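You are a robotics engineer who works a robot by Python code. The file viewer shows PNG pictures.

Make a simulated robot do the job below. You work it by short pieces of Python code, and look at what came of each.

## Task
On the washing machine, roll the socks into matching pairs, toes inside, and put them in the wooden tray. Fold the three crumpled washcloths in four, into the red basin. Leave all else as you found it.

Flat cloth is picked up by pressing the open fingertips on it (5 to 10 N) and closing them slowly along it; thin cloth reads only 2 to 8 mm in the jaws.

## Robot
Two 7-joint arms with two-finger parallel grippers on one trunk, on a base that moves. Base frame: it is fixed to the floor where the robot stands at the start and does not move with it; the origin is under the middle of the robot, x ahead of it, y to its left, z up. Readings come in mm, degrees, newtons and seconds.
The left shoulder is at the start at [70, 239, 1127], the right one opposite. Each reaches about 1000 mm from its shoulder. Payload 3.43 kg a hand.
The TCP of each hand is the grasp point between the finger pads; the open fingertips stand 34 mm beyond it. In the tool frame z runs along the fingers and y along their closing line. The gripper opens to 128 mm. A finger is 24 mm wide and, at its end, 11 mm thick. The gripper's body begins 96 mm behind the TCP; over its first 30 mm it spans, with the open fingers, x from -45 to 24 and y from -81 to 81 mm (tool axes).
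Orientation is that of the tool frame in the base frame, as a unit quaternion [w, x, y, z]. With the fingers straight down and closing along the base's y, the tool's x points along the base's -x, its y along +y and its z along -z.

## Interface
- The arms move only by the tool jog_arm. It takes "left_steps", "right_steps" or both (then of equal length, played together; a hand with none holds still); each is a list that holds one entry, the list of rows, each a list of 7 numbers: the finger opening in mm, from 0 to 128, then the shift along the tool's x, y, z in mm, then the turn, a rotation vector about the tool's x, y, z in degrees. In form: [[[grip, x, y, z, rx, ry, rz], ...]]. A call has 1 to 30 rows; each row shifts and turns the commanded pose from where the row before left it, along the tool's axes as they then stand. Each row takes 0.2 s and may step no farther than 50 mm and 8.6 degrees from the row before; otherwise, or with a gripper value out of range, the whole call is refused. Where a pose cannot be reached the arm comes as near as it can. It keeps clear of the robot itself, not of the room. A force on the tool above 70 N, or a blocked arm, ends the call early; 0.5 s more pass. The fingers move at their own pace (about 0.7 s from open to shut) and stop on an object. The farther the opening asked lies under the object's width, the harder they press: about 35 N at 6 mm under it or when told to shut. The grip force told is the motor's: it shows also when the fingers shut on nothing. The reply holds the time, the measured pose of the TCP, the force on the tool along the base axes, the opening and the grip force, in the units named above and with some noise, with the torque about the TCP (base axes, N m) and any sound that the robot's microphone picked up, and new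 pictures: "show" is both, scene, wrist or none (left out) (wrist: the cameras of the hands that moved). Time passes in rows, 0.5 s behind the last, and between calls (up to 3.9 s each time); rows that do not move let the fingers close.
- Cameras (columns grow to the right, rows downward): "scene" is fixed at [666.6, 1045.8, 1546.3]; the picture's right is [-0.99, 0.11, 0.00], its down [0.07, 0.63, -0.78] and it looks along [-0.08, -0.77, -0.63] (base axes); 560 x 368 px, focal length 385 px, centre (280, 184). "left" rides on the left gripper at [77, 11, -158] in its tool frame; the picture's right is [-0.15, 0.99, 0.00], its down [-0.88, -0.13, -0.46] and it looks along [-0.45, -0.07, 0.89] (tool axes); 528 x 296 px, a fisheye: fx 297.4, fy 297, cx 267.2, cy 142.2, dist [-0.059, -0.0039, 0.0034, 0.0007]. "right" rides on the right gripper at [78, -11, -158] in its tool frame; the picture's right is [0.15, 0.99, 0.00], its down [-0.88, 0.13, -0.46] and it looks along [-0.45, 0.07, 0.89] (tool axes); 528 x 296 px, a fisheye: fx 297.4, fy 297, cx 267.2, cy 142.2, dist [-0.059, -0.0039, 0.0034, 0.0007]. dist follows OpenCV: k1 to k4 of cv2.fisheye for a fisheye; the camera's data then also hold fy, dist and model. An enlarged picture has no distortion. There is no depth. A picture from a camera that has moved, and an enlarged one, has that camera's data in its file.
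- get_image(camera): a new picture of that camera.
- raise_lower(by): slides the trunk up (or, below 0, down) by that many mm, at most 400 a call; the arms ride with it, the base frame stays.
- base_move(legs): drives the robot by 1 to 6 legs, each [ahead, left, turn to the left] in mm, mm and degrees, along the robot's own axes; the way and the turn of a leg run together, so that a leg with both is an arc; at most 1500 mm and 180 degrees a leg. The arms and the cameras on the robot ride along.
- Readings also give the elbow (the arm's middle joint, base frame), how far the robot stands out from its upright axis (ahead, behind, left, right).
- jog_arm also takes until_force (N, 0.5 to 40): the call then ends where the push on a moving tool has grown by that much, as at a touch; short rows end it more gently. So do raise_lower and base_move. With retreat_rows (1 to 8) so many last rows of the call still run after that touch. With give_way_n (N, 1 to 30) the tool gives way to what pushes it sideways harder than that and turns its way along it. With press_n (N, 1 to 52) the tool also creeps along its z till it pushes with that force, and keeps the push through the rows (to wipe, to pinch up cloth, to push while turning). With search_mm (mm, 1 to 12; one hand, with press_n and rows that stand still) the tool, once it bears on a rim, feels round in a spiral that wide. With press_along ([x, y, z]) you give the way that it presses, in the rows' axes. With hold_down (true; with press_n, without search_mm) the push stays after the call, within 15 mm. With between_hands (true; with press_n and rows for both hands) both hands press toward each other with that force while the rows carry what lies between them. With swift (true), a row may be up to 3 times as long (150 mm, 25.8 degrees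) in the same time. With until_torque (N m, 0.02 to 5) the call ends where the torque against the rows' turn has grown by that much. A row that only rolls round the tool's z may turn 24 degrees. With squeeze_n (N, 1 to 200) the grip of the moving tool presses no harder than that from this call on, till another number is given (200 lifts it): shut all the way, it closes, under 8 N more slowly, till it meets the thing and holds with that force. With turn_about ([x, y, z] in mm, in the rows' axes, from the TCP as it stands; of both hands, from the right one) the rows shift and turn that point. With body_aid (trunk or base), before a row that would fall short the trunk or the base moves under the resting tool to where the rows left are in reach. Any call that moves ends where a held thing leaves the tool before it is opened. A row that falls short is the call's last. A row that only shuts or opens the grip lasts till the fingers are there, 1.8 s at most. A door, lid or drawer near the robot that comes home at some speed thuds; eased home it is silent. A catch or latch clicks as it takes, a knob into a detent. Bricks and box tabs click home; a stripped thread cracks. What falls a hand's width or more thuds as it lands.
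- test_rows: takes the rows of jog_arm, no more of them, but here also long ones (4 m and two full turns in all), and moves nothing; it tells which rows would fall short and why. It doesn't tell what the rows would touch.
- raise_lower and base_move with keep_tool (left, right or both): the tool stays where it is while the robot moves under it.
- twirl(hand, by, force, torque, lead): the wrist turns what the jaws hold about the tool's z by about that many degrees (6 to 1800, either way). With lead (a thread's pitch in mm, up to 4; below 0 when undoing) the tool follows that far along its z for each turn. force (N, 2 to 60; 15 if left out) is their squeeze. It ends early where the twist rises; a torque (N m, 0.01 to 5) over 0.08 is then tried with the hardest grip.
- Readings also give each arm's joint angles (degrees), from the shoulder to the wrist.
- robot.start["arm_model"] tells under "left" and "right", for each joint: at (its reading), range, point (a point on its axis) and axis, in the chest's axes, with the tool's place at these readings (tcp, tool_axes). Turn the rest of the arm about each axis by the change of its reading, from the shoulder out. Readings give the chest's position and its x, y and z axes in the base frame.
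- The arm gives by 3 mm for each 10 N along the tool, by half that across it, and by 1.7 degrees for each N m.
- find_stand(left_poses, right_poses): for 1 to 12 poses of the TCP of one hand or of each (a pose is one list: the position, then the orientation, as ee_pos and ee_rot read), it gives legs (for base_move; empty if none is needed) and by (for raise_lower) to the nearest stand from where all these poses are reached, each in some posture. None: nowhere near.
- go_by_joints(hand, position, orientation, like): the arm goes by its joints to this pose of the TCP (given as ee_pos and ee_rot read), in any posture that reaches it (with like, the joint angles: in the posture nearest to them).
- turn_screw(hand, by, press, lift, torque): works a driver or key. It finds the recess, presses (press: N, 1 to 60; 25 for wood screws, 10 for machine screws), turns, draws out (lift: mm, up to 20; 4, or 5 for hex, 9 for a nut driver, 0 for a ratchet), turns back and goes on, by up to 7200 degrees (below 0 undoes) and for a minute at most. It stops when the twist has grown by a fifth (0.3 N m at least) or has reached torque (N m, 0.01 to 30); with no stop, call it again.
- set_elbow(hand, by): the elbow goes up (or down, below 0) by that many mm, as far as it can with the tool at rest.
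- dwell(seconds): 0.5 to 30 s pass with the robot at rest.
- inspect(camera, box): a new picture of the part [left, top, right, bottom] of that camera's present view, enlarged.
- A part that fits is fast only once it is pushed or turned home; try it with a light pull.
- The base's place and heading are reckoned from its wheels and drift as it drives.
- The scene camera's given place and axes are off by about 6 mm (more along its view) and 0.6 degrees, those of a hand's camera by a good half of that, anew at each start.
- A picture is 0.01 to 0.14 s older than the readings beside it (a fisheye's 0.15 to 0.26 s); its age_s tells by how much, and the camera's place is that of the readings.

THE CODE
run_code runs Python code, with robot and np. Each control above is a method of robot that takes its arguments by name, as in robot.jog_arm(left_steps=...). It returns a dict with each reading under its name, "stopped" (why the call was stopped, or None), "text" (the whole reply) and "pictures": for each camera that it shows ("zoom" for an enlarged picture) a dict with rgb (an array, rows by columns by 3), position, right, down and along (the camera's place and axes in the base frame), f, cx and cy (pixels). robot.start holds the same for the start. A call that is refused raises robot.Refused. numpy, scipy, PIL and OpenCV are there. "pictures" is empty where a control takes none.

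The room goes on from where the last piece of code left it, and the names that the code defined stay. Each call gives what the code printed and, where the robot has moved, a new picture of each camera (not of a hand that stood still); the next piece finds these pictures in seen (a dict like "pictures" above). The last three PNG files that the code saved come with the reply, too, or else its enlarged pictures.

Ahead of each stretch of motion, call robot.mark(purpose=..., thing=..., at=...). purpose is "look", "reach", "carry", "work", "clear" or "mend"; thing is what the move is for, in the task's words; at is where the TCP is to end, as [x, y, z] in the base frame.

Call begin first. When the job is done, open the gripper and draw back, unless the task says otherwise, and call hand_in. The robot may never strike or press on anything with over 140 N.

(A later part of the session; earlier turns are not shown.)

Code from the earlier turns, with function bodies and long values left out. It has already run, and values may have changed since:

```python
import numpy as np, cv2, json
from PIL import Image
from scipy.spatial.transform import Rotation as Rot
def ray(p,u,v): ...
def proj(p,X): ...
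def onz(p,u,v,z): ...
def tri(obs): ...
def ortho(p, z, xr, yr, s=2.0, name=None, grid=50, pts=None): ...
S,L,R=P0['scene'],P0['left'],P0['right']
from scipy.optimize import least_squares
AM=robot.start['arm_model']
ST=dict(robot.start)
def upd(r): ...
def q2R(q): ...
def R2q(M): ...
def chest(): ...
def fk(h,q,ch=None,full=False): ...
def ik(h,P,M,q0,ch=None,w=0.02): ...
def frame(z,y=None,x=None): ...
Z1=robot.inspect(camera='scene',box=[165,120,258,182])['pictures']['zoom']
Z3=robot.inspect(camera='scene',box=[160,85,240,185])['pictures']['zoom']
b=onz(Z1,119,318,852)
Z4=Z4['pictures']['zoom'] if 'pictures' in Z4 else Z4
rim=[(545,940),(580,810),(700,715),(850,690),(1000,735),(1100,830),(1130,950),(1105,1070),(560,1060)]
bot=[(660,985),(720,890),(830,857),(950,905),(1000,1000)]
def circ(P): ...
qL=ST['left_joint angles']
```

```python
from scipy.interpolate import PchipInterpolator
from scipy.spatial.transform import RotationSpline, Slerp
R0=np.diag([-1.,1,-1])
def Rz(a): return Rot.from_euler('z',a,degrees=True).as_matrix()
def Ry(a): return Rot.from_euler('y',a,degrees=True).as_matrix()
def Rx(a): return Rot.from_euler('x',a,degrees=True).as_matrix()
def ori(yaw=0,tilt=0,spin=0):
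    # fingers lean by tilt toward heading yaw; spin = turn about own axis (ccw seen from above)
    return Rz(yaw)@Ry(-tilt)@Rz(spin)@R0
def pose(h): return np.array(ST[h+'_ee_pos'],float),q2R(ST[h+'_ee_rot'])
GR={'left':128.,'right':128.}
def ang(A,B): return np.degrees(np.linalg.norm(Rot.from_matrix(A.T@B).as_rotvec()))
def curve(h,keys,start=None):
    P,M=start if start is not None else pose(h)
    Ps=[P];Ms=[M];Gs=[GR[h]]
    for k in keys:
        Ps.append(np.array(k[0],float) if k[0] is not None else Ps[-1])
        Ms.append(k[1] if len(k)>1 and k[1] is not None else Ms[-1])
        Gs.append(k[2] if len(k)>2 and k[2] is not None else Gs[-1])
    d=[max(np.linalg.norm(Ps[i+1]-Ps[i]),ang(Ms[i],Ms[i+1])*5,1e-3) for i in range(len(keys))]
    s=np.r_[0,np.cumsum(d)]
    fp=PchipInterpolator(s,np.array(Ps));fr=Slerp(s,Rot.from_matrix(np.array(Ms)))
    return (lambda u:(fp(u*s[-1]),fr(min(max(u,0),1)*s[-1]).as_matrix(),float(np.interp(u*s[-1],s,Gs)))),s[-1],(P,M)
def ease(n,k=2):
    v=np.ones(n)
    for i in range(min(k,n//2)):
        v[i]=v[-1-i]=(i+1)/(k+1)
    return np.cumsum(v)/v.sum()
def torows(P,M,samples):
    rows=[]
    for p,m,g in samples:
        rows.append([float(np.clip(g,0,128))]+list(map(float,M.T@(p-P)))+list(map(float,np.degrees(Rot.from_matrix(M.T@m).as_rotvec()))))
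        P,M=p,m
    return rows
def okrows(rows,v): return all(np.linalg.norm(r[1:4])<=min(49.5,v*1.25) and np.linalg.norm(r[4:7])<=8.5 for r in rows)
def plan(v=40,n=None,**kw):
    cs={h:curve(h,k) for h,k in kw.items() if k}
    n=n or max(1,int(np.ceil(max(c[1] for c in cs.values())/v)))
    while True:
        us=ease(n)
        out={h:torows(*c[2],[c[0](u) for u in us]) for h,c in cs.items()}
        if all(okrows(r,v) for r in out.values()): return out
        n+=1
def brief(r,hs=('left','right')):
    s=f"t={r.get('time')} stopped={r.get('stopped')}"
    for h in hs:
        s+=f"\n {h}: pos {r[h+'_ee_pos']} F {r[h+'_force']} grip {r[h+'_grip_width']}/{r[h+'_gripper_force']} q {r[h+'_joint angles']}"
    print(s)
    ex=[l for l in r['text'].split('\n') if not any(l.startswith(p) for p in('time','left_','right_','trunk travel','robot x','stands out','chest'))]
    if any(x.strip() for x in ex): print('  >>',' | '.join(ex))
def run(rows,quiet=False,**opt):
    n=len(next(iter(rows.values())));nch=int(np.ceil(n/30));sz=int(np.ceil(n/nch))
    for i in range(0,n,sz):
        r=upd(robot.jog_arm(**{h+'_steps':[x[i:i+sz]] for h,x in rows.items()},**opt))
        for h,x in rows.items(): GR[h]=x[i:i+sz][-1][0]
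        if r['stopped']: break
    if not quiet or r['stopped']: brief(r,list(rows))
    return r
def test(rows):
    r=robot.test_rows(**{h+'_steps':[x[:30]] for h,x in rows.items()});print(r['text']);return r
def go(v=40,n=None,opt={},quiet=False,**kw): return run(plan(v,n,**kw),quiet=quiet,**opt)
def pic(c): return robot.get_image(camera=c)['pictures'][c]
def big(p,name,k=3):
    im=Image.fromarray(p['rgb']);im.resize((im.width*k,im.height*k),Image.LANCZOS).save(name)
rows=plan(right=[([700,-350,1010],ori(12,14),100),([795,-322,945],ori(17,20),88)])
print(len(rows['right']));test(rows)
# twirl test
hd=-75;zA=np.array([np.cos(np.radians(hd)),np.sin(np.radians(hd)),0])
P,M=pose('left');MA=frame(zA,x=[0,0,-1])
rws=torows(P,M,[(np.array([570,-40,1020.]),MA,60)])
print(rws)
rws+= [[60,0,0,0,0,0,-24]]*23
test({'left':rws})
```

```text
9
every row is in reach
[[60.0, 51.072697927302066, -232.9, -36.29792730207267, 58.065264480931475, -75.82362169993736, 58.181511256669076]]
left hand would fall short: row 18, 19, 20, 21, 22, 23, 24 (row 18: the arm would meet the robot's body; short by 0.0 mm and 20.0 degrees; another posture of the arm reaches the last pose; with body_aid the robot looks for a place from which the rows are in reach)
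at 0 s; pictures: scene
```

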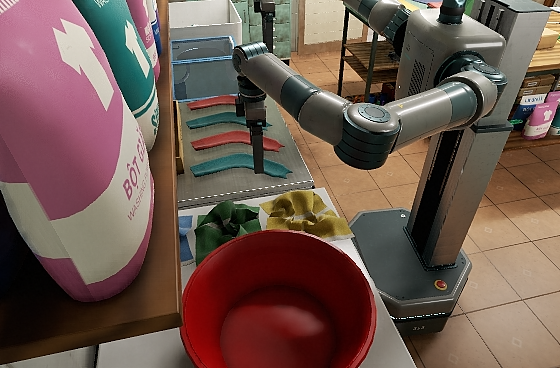

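```python
import re
def twtest(PA,hd,el=0,pre=0,nn=24):
    zA=np.array([np.cos(np.radians(hd))*np.cos(np.radians(el)),np.sin(np.radians(hd))*np.cos(np.radians(el)),np.sin(np.radians(el))])
    P,M=pose('left');MA=frame(zA,x=[0,0,-1])@Rz(pre)
    rws=torows(P,M,[(np.array(PA,float),MA,60)])
    nn=int((718-np.linalg.norm(rws[0][4:]))//24)
    rws+= [[60,0,0,0,0,0,-24]]*nn
    t=robot.test_rows(left_steps=[rws])['text']
    return nn,t[:40]+' .. '+(t[t.find('('):][:95] if '(' in t else '')
for PA in ([570,-40,1020],[570,-40,1100],[600,-100,1050],[520,-100,1050]):
    for hd in (-55,-65,-72,-78,-85):
        print(PA,hd,twtest(PA,hd))
```

```text
[570, -40, 1020] -55 (25, "left hand would fall short: row 17, 18,  .. (row 17: the arm would meet the robot's body; short by 0.0 mm and 8.0 degrees; another posture ")
[570, -40, 1020] -65 (25, "left hand would fall short: row 17, 18,  .. (row 17: the arm would meet the robot's body; short by 0.0 mm and 3.0 degrees; another posture ")
[570, -40, 1020] -72 (25, "left hand would fall short: row 18, 19,  .. (row 18: the arm would meet the robot's body; short by 0.0 mm and 21.0 degrees; another posture")
[570, -40, 1020] -78 (25, 'left hand would fall short: row 16, 17,  .. (row 16: joint 7 at its end (1 is at the shoulder); short by 2.0 mm and 4.0 degrees; another po')
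[570, -40, 1020] -85 (25, 'left hand would fall short: row 16, 17,  .. (row 16: joint 3, 7 at its end (1 is at the shoulder); short by 3.0 mm and 18.0 degrees; anothe')
[570, -40, 1100] -55 (25, "left hand would fall short: row 17, 18,  .. (row 17: the arm would meet the robot's body; short by 0.0 mm and 16.0 degrees; another posture")
[570, -40, 1100] -65 (25, "left hand would fall short: row 17, 18,  .. (row 17: the arm would meet the robot's body; short by 0.0 mm and 12.0 degrees; another posture")
[570, -40, 1100] -72 (25, "left hand would fall short: row 17, 18,  .. (row 17: the arm would meet the robot's body; short by 0.0 mm and 7.0 degrees; another posture ")
[570, -40, 1100] -78 (25, 'left hand would fall short: row 16, 17,  .. (row 16: joint 7 at its end (1 is at the shoulder); short by 0.0 mm and 14.0 degrees; another p')
[570, -40, 1100] -85 (25, 'left hand would fall short: row 1, 2, 3, .. (row 1: joint 7 at its end (1 is at the shoulder); short by 45.0 mm and 21.0 degrees; another p')
[600, -100, 1050] -55 (25, "left hand would fall short: row 17, 18,  .. (row 17: the arm would meet the robot's body; short by 0.0 mm and 15.0 degrees; another posture")
[600, -100, 1050] -65 (25, "left hand would fall short: row 17, 18,  .. (row 17: the arm would meet the robot's body; short by 0.0 mm and 8.0 degrees; another posture ")
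[600, -100, 1050] -72 (25, "left hand would fall short: row 18, 19,  .. (row 18: the arm would meet the robot's body; short by 0.0 mm and 24.0 degrees; another posture")
[600, -100, 1050] -78 (25, 'left hand would fall short: row 24, 25 ( .. (row 24: joint 7 at its end (1 is at the shoulder); short by 1.0 mm and 19.0 degrees; another p')
[600, -100, 1050] -85 (25, 'left hand would fall short: row 16, 17,  .. (row 16: joint 3, 7 at its end (1 is at the shoulder); short by 0.0 mm and 24.0 degrees; anothe')
[520, -100, 1050] -55 (25, "left hand would fall short: row 17, 18,  .. (row 17: the arm would meet the robot's body; short by 0.0 mm and 23.0 degrees; another posture")
[520, -100, 1050] -65 (25, "left hand would fall short: row 17, 18,  .. (row 17: the arm would meet the robot's body; short by 0.0 mm and 14.0 degrees; another posture")
[520, -100, 1050] -72 (25, "left hand would fall short: row 17, 18,  .. (row 17: the arm would meet the robot's body; short by 0.0 mm and 9.0 degrees; another posture ")
[520, -100, 1050] -78 (25, "left hand would fall short: row 17, 18,  .. (row 17: the arm would meet the robot's body; short by 0.0 mm and 5.0 degrees; another posture ")
[520, -100, 1050] -85 (25, 'left hand would fall short: row 16, 17 ( .. (row 16: joint 7 at its end (1 is at the shoulder); short by 0.0 mm and 4.0 degrees; another po')
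at 0 s; pictures: scene
```

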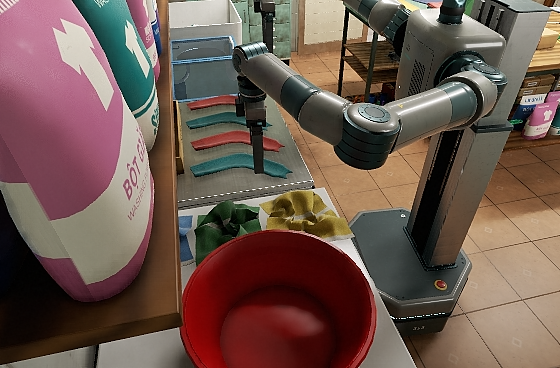

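```python
robot.mark(purpose='reach',thing='red sock (cuff)',at=[795,-322,945])
r=go(right=[([700,-350,1010],ori(12,14),100),([795,-322,945],ori(17,20),88)])
p=pic('right');big(p,'a.png');ortho(p,860,(650,1100),(-480,0),2,'b.png')
```

```text
t=3.2 stopped=None
 right: pos [793.7, -321.9, 947.2] F [-0.5, 0.5, 0.9] grip 89.1/0.0 q [100.4, 41.2, -101.7, 74.3, -86.7, 68.0, -163.8]
  >> right joints allow a turn about the tool's z of: [340.0, 0.0]
at 3 s; pictures: scene, right, a.png, b.png
```

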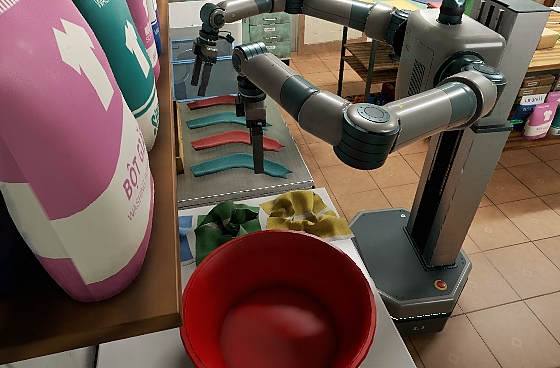

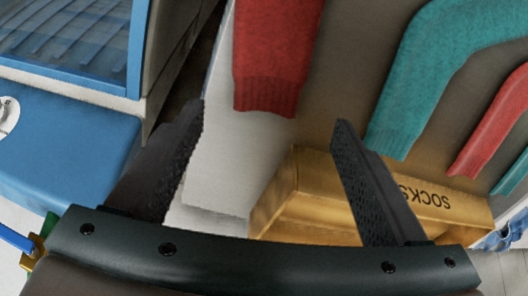

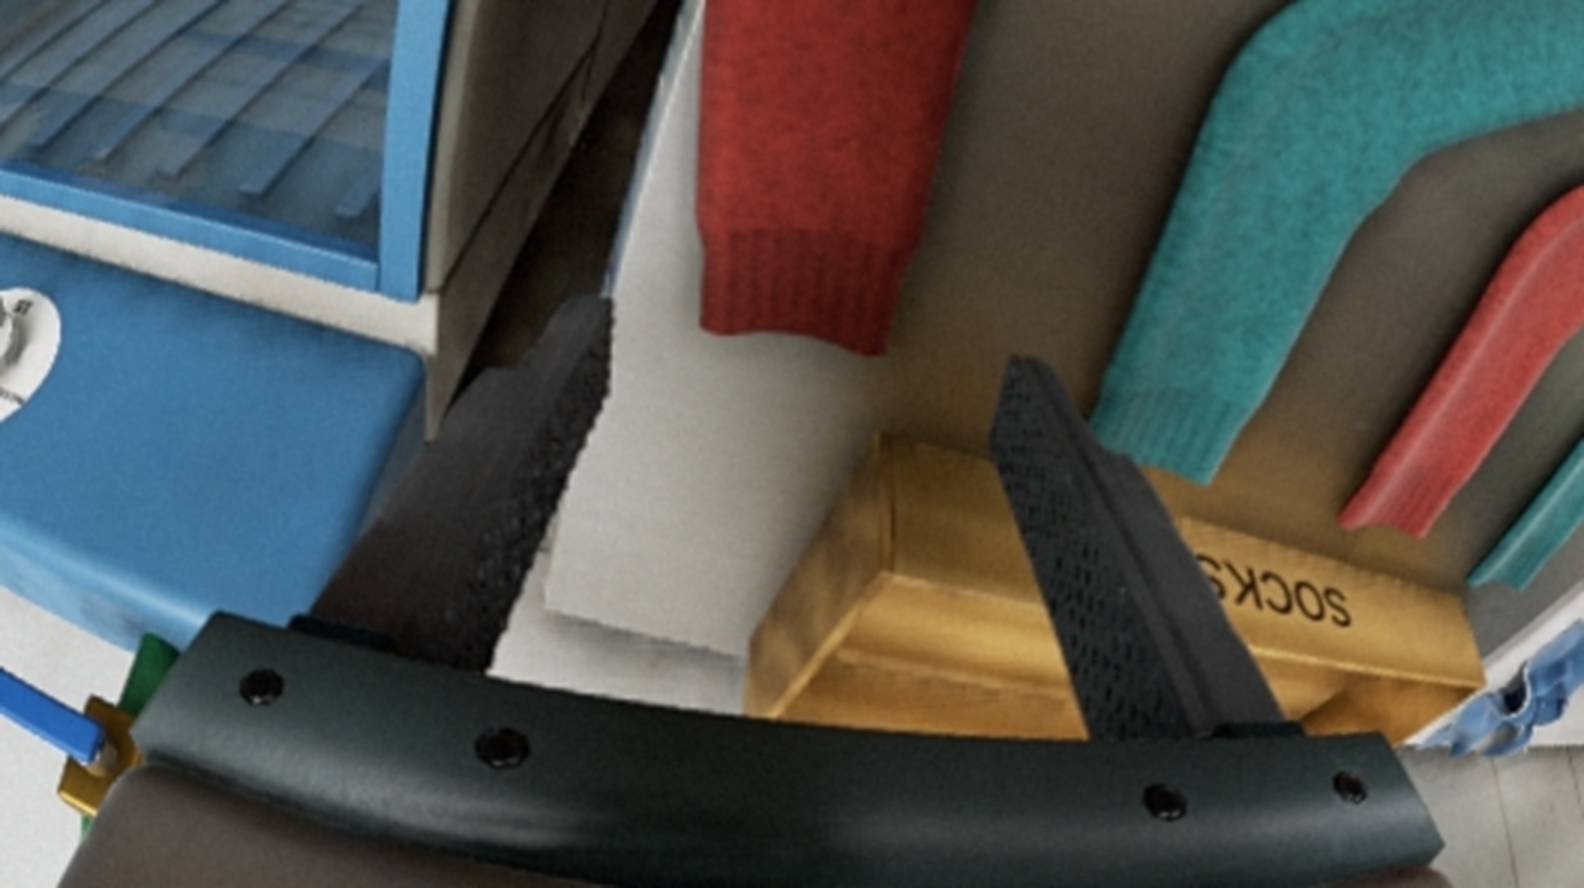

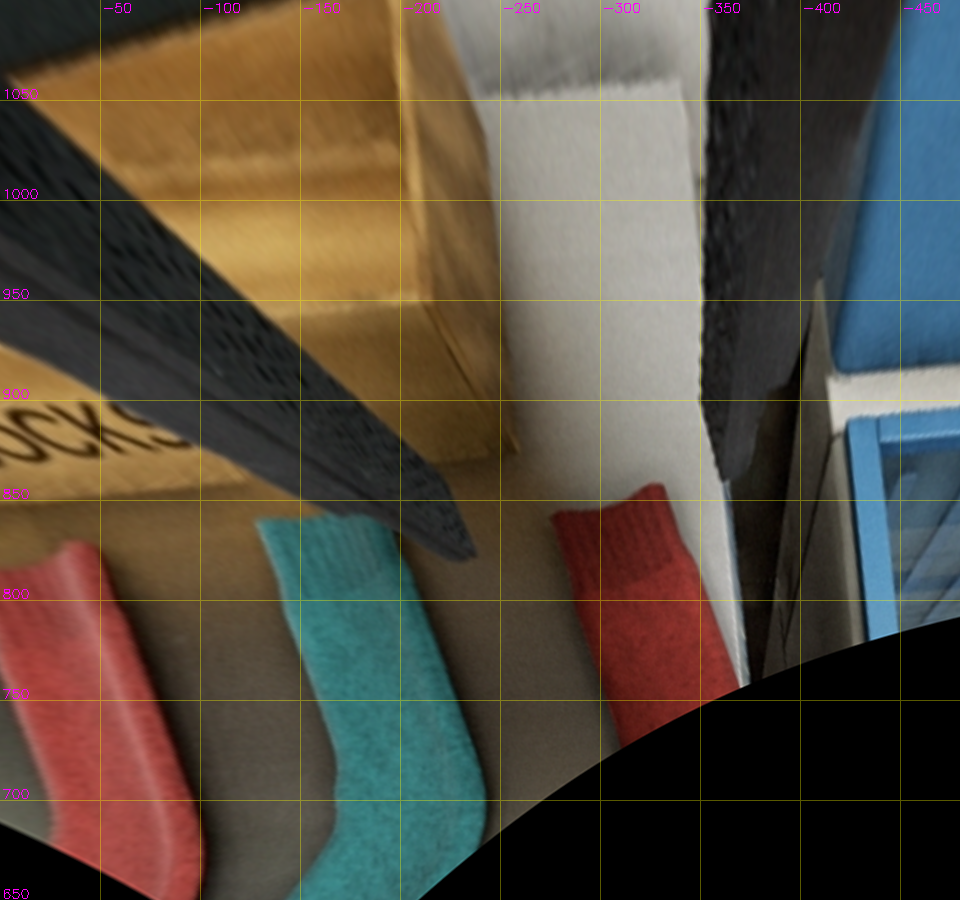

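```python
PR1=p
robot.mark(purpose='reach',thing='red sock (cuff)',at=[810,-315,888])
r=go(right=[([810,-315,903],ori(15,20),84)],v=20,quiet=True)
r=go(right=[([810,-315,878],ori(15,20),84)],v=5,opt=dict(until_force=4))
p=pic('right');big(p,'a.png')
```

```text
t=6.4 stopped=stopped in row 6 (right hand): the force on the tool changed by as much as was asked; the commanded pose now lies on the row's line, as far along as the tool got
 right: pos [810.1, -314.4, 886.1] F [-0.1, 1.1, 2.0] grip 83.2/0.2 q [95.8, 38.2, -103.9, 70.5, -88.5, 62.6, -161.9]
  >> right joints allow a turn about the tool's z of: [330.0, -10.0] | stopped in row 6 (right hand): the force on the tool changed by as much as was asked; the commanded pose now lies on the row's line, as far along as the tool got
at 6 s; pictures: scene, right, a.png
```

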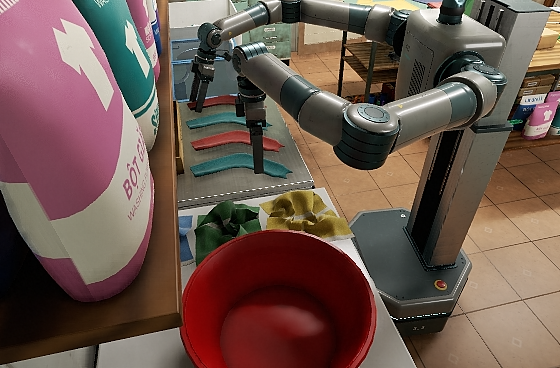

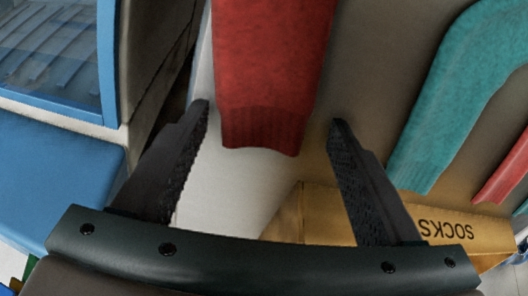

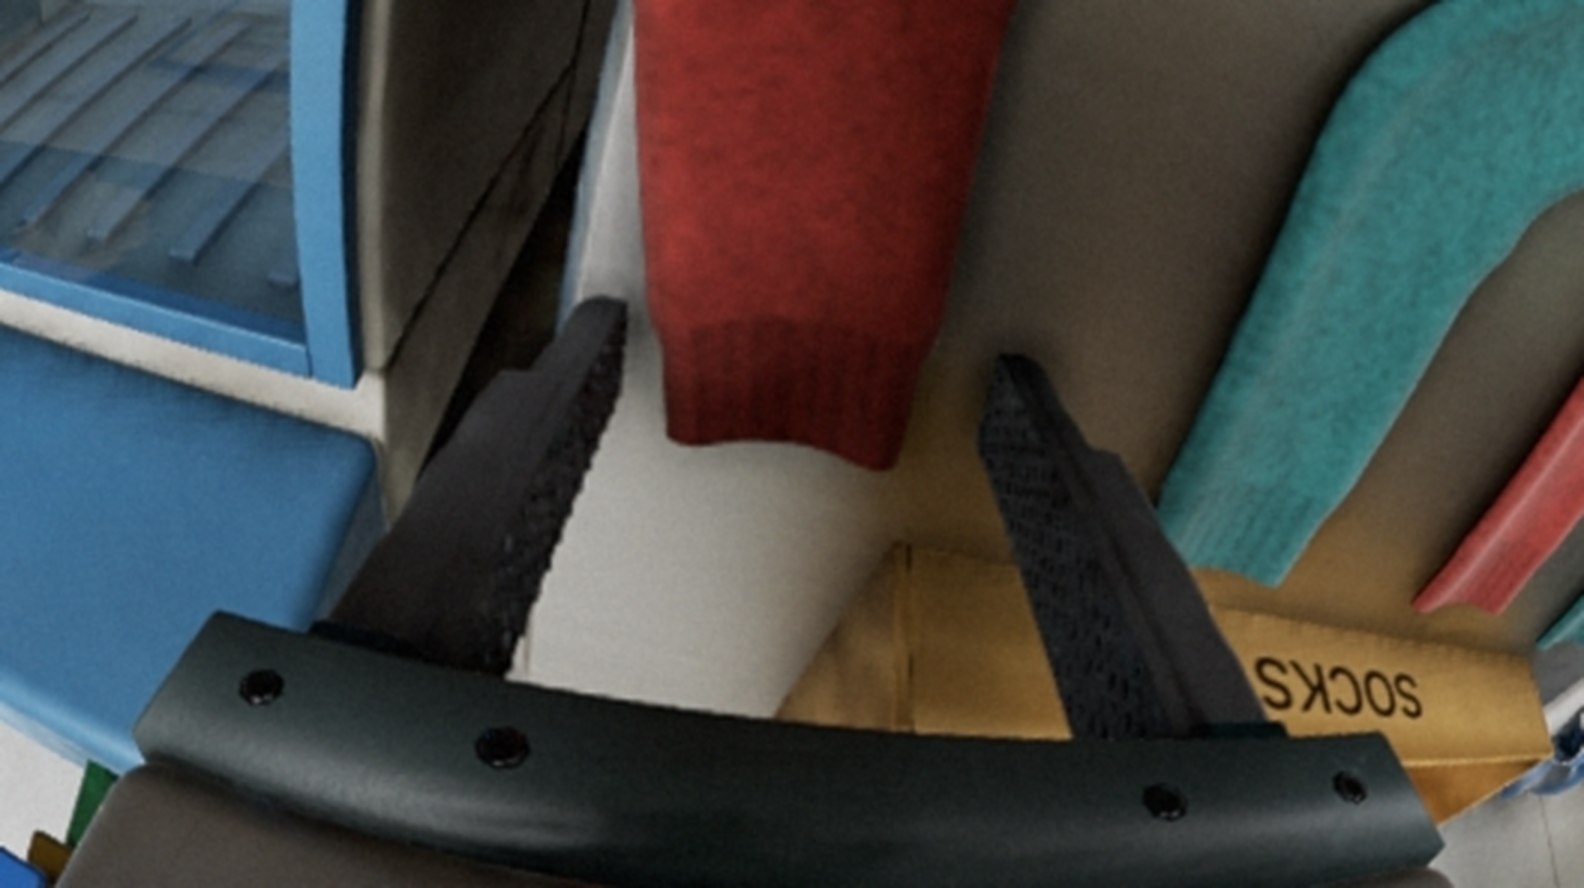

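```python
ZT=850.
def grip(h,gs,**opt): return run({h:[[float(g),0,0,0,0,0,0] for g in gs]},**opt)
r=grip('right',[68,54,40,26,12,0],squeeze_n=20)
p=pic('right');big(p,'a.png')
```

```text
t=15.4 stopped=None
 right: pos [810.1, -314.8, 886.1] F [0.2, 0.6, 2.1] grip 5.3/27.0 q [95.7, 38.4, -103.8, 70.7, -88.6, 62.5, -162.0]
  >> right joints allow a turn about the tool's z of: [330.0, -10.0]
at 15 s; pictures: scene, right, a.png
```

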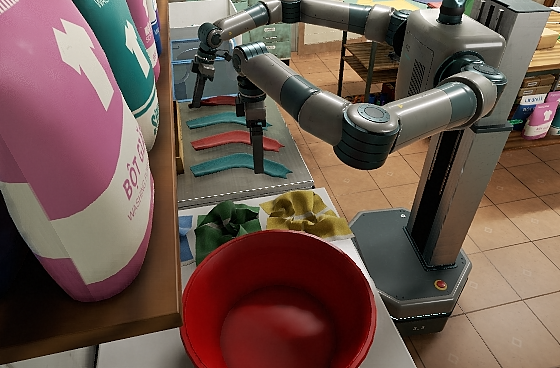

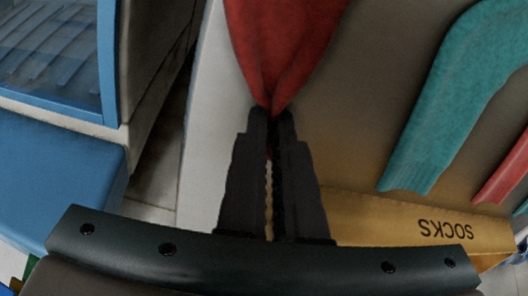

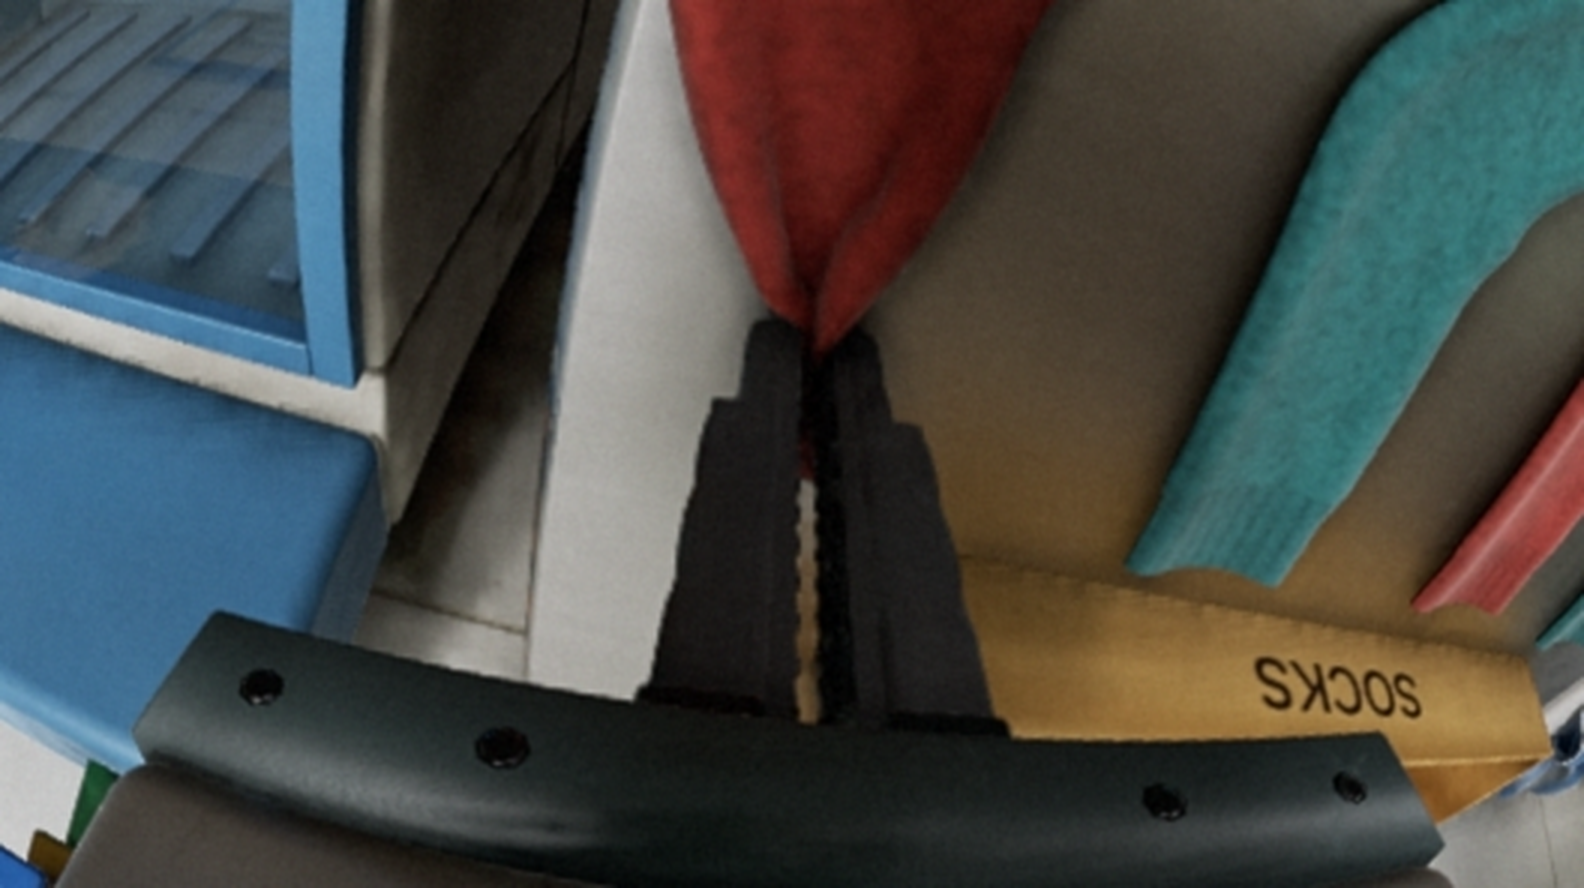

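```python
rows=plan(v=34,right=[([775,-322,945],ori(15,22)),([650,-315,1120],ori(15,30)),([590,-250,1225],ori(15,35)),([570,-50,1235],ori(15,35))])
print(len(rows['right']));t=test(rows)
if 'every row' in t['text']:
    robot.mark(purpose='carry',thing='red sock',at=[570,-50,1235])
    r=run(rows)
    z=robot.inspect(camera='scene',box=[170,10,350,190])
    big(pic('left'),'a.png');big(pic('right'),'b.png')
```

```text
20
every row is in reach
t=20.5 stopped=None
 right: pos [570.5, -48.4, 1234.7] F [-0.4, 0.3, 1.0] grip 5.3/21.7 q [130.7, 28.2, -91.3, 109.9, -82.7, 81.1, -110.8]
  >> right joints allow a turn about the tool's z of: [310.0, -60.0]
at 22 s; pictures: scene, right, a.png, b.png
```

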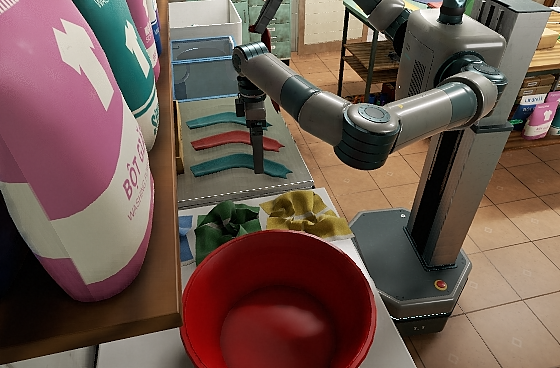

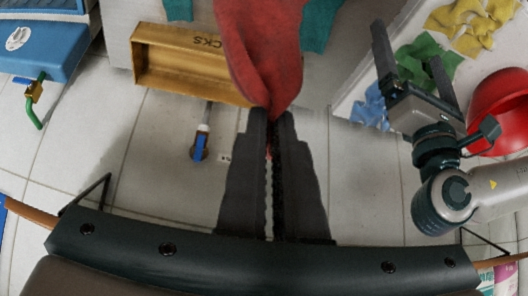

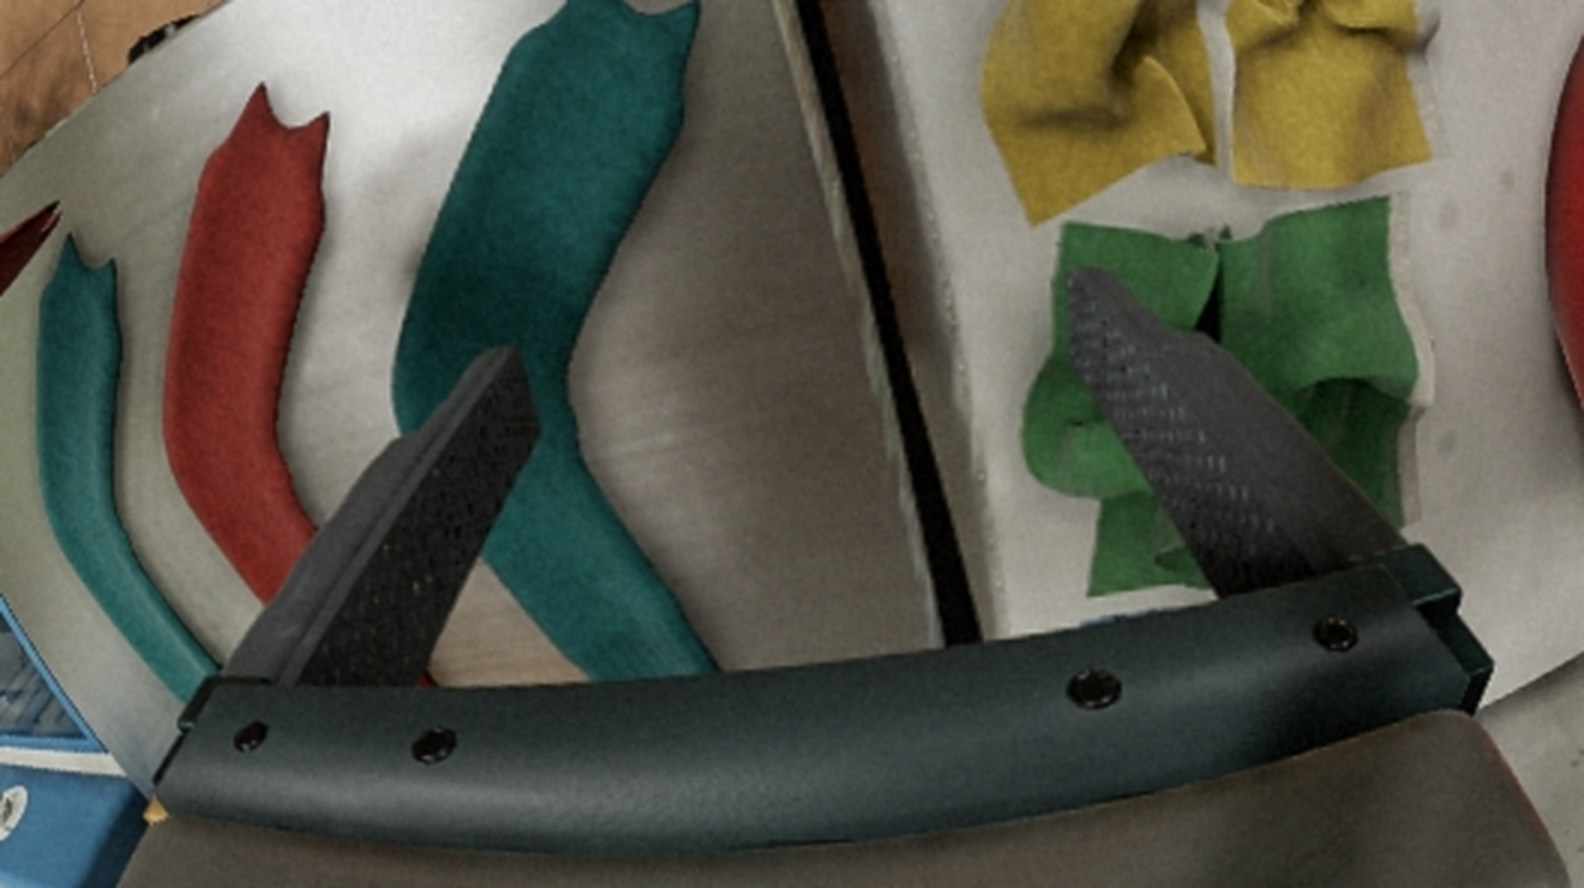

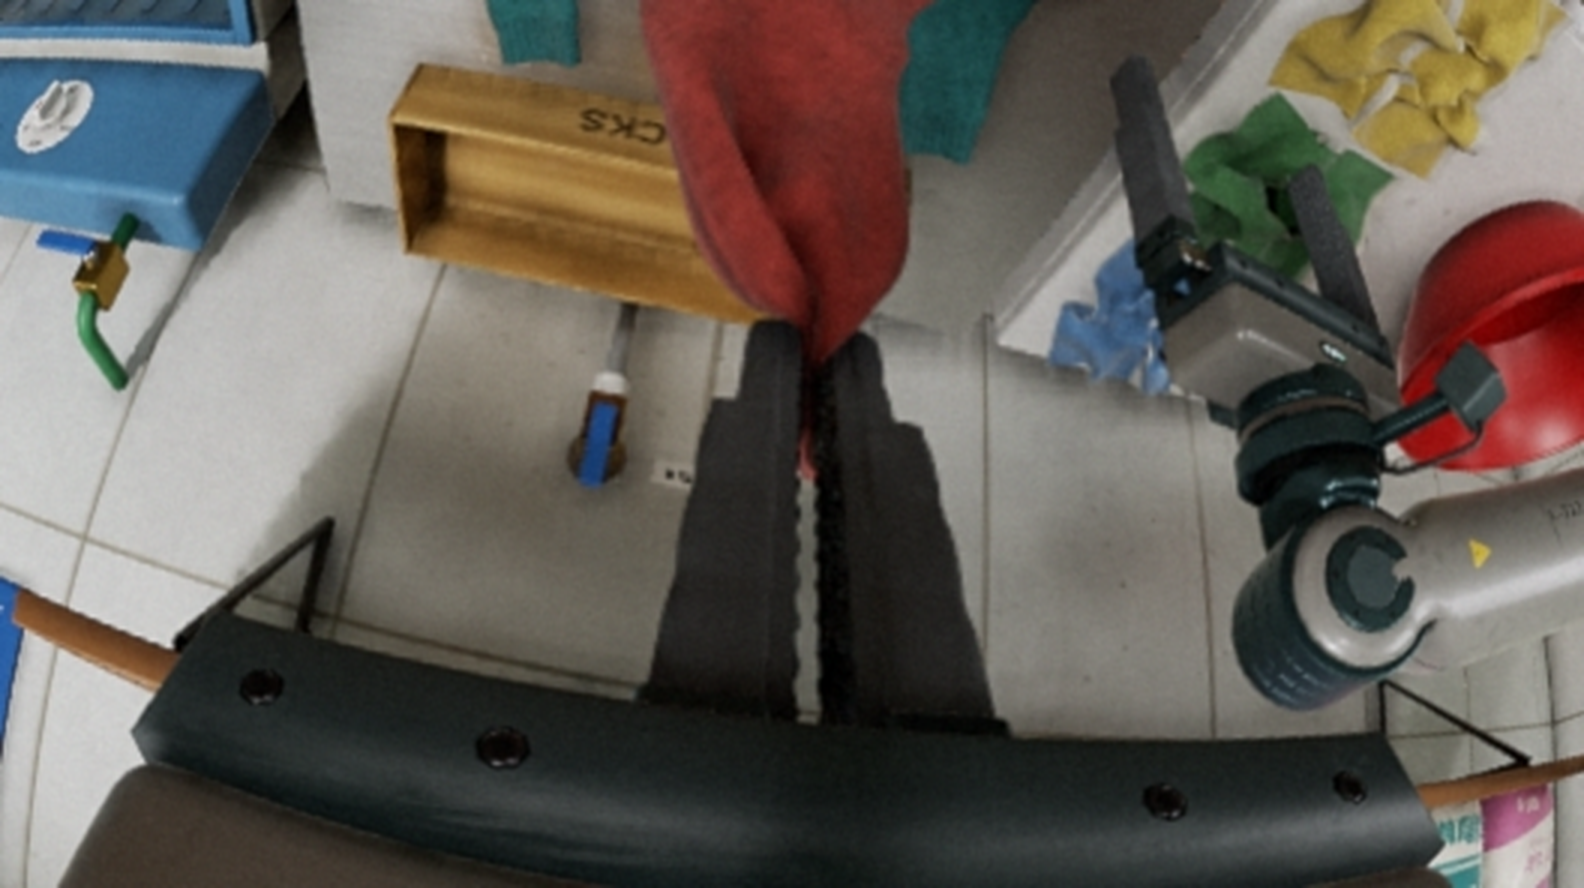

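```python
pr=pic('right');pl=pic('left');ps=pic('scene')
print('cam',pr['position'])
# shelf front edge plane from scene
o1,d1=ray(S,545/3,938/3);_,d2=ray(S,505/3,0);n=np.cross(d1,d2)
for u,v in((20,592),(170,660),(1430,793),(1580,757)):
    o,d=ray(pr,u/3,v/3);t=((o1-o)@n)/(d@n);print((o+t*d).round())
for z in (880,900,920,940,960): print(z,onz(pl,60/3,203/3,z).round())
z=robot.inspect(camera='scene',box=[190,20,330,170])
z=robot.inspect(camera='left',box=[0,20,120,140])
PRh=pr
ortho(pr,850,(400,1100),(-450,850),1.2,'b.png')
```

```text
cam [ 424.8 -100.  1320.3]
[ 878. -376. 1287.]
[ 863. -260. 1291.]
[ 761.  550. 1299.]
[ 720.  883. 1295.]
880 [ 528. -102.  880.]
900 [529. -78. 900.]
920 [531. -55. 920.]
940 [532. -31. 940.]
960 [533.  -8. 960.]
at 24 s; pictures: b.png
```

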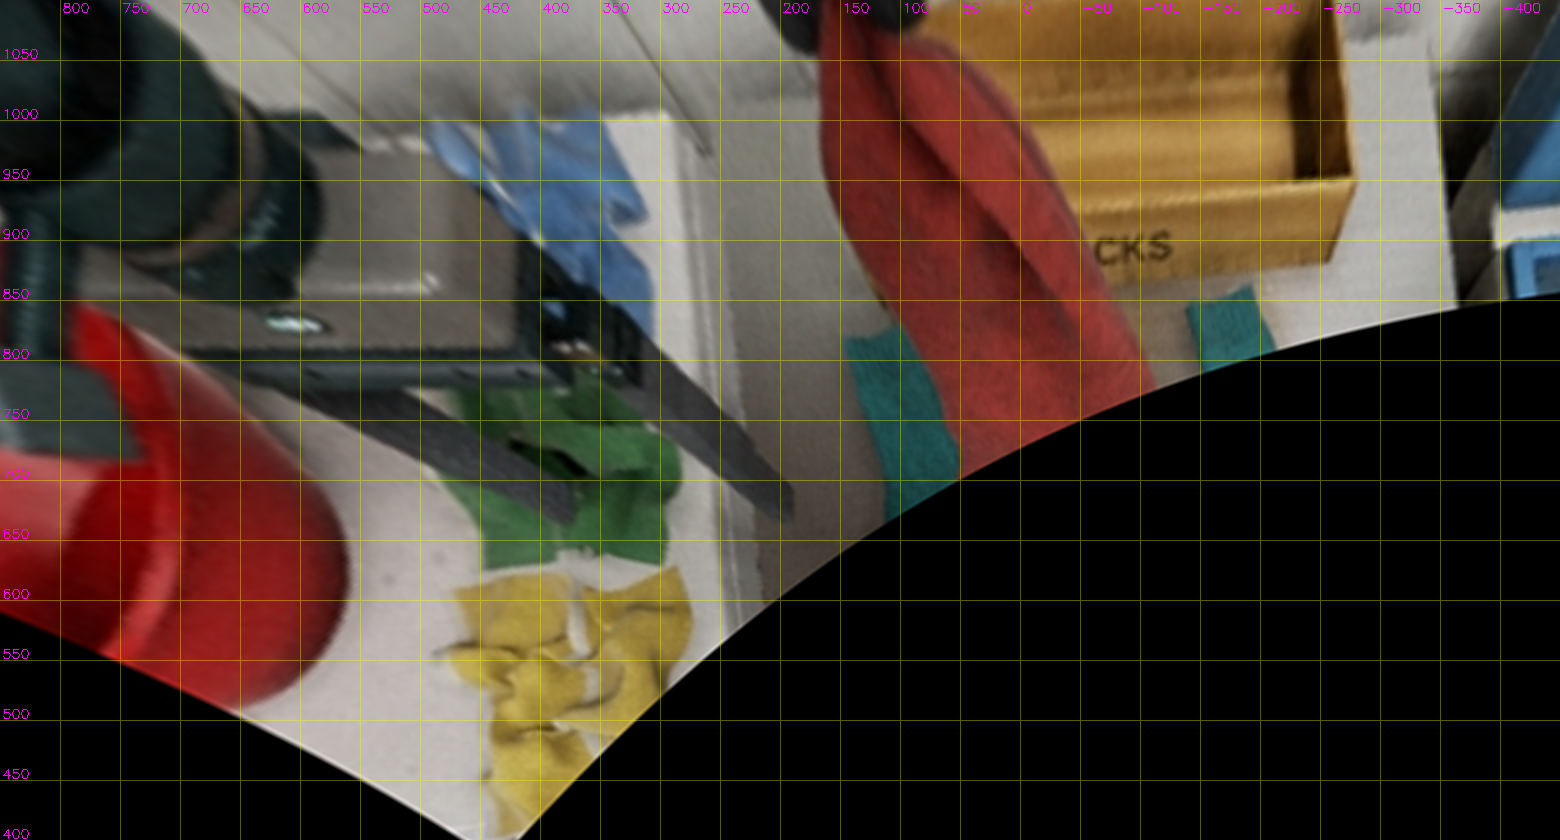

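```python
z1=robot.inspect(camera='scene',box=[190,20,330,170])['pictures']['zoom']
z2=robot.inspect(camera='left',box=[0,20,120,140])['pictures']['zoom']
```

```text
at 24 s; pictures: 060_zoom.png, 061_zoom.png
```

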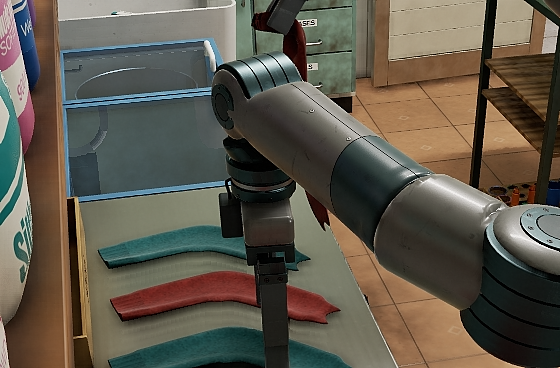

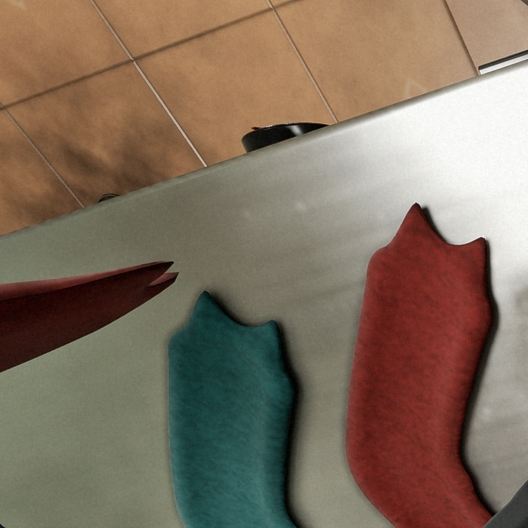

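```python
print(tri([(z1,329,231),(z2,176,263)]),tri([(z1,329,231),(z2,179,274)]),tri([(z1,328,218),(z2,176,263)]),tri([(z1,328,218),(z2,179,274)]))
print('red2 toe tips',onz(z2,417,204,855),onz(z2,486,238,855), onz(z1,340,310,855),onz(z1,327,324,855))
print('red2 cuff',onz(z1,110,299,862),onz(z1,122,321,858), onz(PR1,1342/3,523/3,862),onz(PR1,1425/3,535/3,862))
```

```text
(array([540.6, -27.8, 948.9]), [9.2, 9.2]) (array([542.2, -31.8, 946.8]), [7.3, 7.3]) (array([545.9,  30.2, 998.2]), [11.5, 11.5]) (array([546.9,  25.2, 995.3]), [10.0, 10.0])
red2 toe tips [518.31313416   8.04567029 855.        ] [538.85712892  36.30736316 855.        ] [539.2437702  10.4125471 855.       ] [559.76315398  40.95624732 855.        ]
red2 cuff [840.85939034 -38.30673636 862.        ] [822.79355343   9.80374678 858.        ] [826.02675942 -45.50981658 862.        ] [809.79519075  14.98649072 862.        ]
at 24 s; pictures: none, as the robot has not moved
```

```python
def tip(p,M): return np.array(p,float)-34*M[:,2]
def K(p,M,g=None): return (tip(p,M),M,g)
robot.mark(purpose='carry',thing='red sock onto its mate',at=[788,-27,899])
r=go(v=24,right=[K([560,-5,1170],ori(10,35)),K([565,8,1130],ori(8,35)),K([600,5,1098],ori(8,33)),K([645,-3,1060],ori(10,30))])
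big(pic('left'),'a.png');z1=robot.inspect(camera='scene',box=[190,60,330,190])['pictures']['zoom'];Image.fromarray(z1['rgb']).save('b.png')
```

```text
t=26.6 stopped=None
 right: pos [629.0, -7.1, 1089.1] F [-0.7, 0.8, 0.7] grip 5.3/21.3 q [119.7, 20.1, -101.1, 106.8, -93.1, 74.4, -101.6]
  >> right joints allow a turn about the tool's z of: [270.0, -70.0]
at 27 s; pictures: scene, right, a.png, b.png
```

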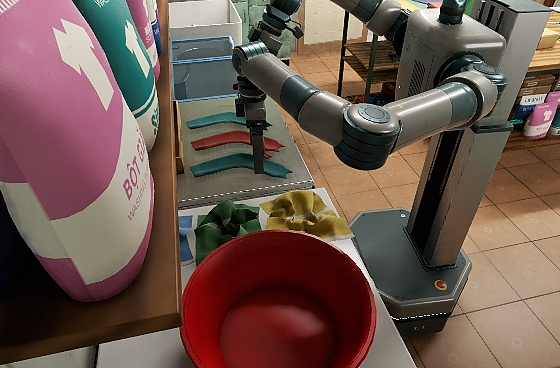

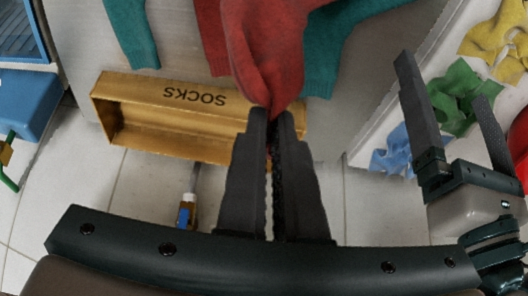

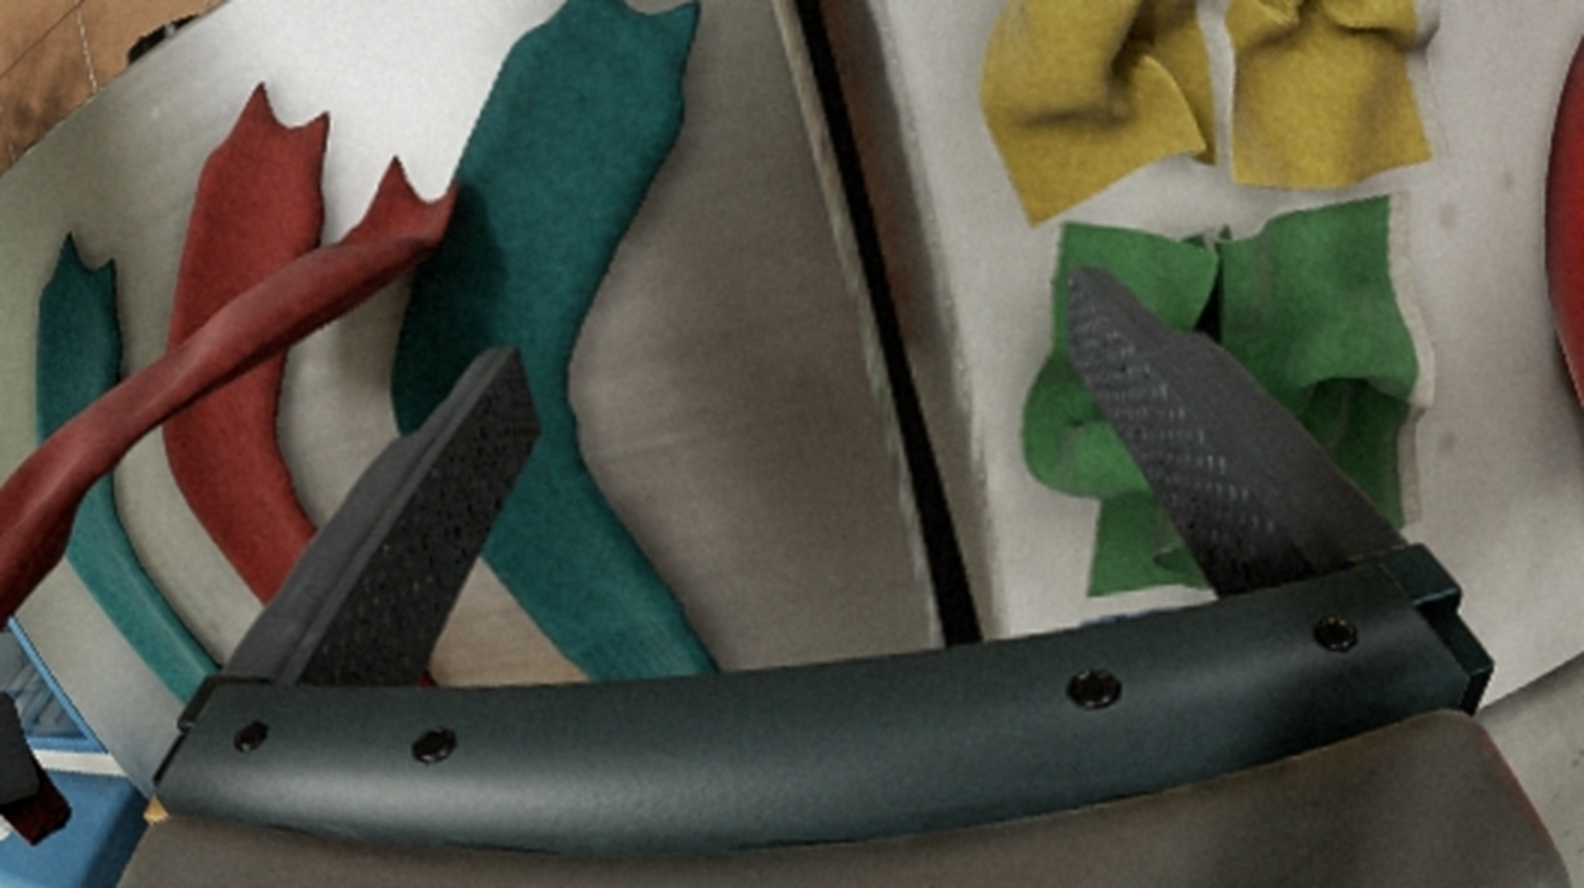

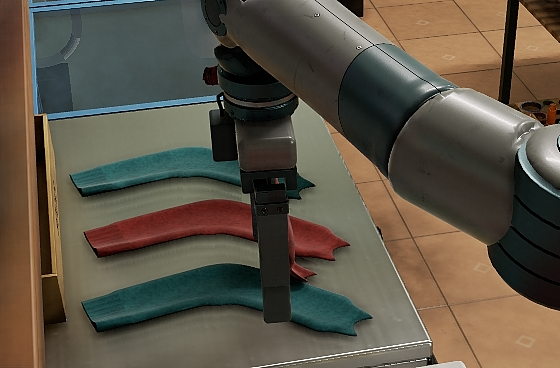

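```python
pl=pic('left')
print(onz(pl,395/3,157/3,855),onz(pl,460/3,183/3,862),'mate',onz(pl,262/3,83/3,855),onz(pl,329/3,112/3,855))
print(onz(z1,318,272,855),onz(z1,305,282,862),'mate',onz(z1,350,244,855),onz(z1,335,260,855))
z2=robot.inspect(camera='left',box=[0,0,200,220])
```

```text
[562.59227997  58.78062723 855.        ] [577.0827921   84.54968766 862.        ] mate [518.45668155   8.13401623 855.        ] [538.83943278  35.65853612 855.        ]
[579.87545652  61.00453864 855.        ] [596.49221487  88.15631853 862.        ] mate [538.1874481    9.49295189 855.        ] [558.70836682  39.77155377 855.        ]
at 27 s; pictures: 067_zoom.png
```

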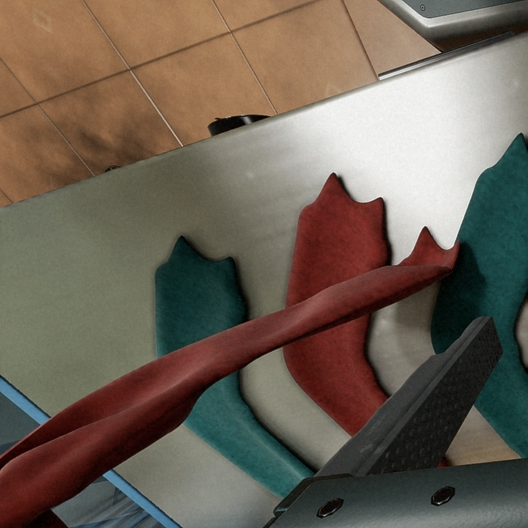

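```python
robot.mark(purpose='mend',thing='red sock onto its mate',at=[575,-54,1100])
r=go(v=22,right=[K([622,-20,1094],ori(10,30)),K([578,-48,1098],ori(10,30)),K([584,-50,1072],ori(10,30))],quiet=True)
robot.mark(purpose='carry',thing='red sock onto its mate',at=[700,-42,1000])
r=go(v=24,right=[K([640,-47,1024],ori(10,28)),K([700,-42,968],ori(12,25))])
big(pic('left'),'a.png');z1=robot.inspect(camera='scene',box=[170,80,310,190])['pictures']['zoom'];Image.fromarray(z1['rgb']).save('b.png')
```

```text
t=31.1 stopped=None
 right: pos [686.6, -45.3, 998.7] F [0.3, 0.8, 0.9] grip 5.3/21.3 q [110.5, 22.8, -105.1, 99.5, -95.9, 69.2, -112.7]
  >> right joints allow a turn about the tool's z of: [290.0, -50.0]
at 31 s; pictures: scene, right, a.png, b.png
```

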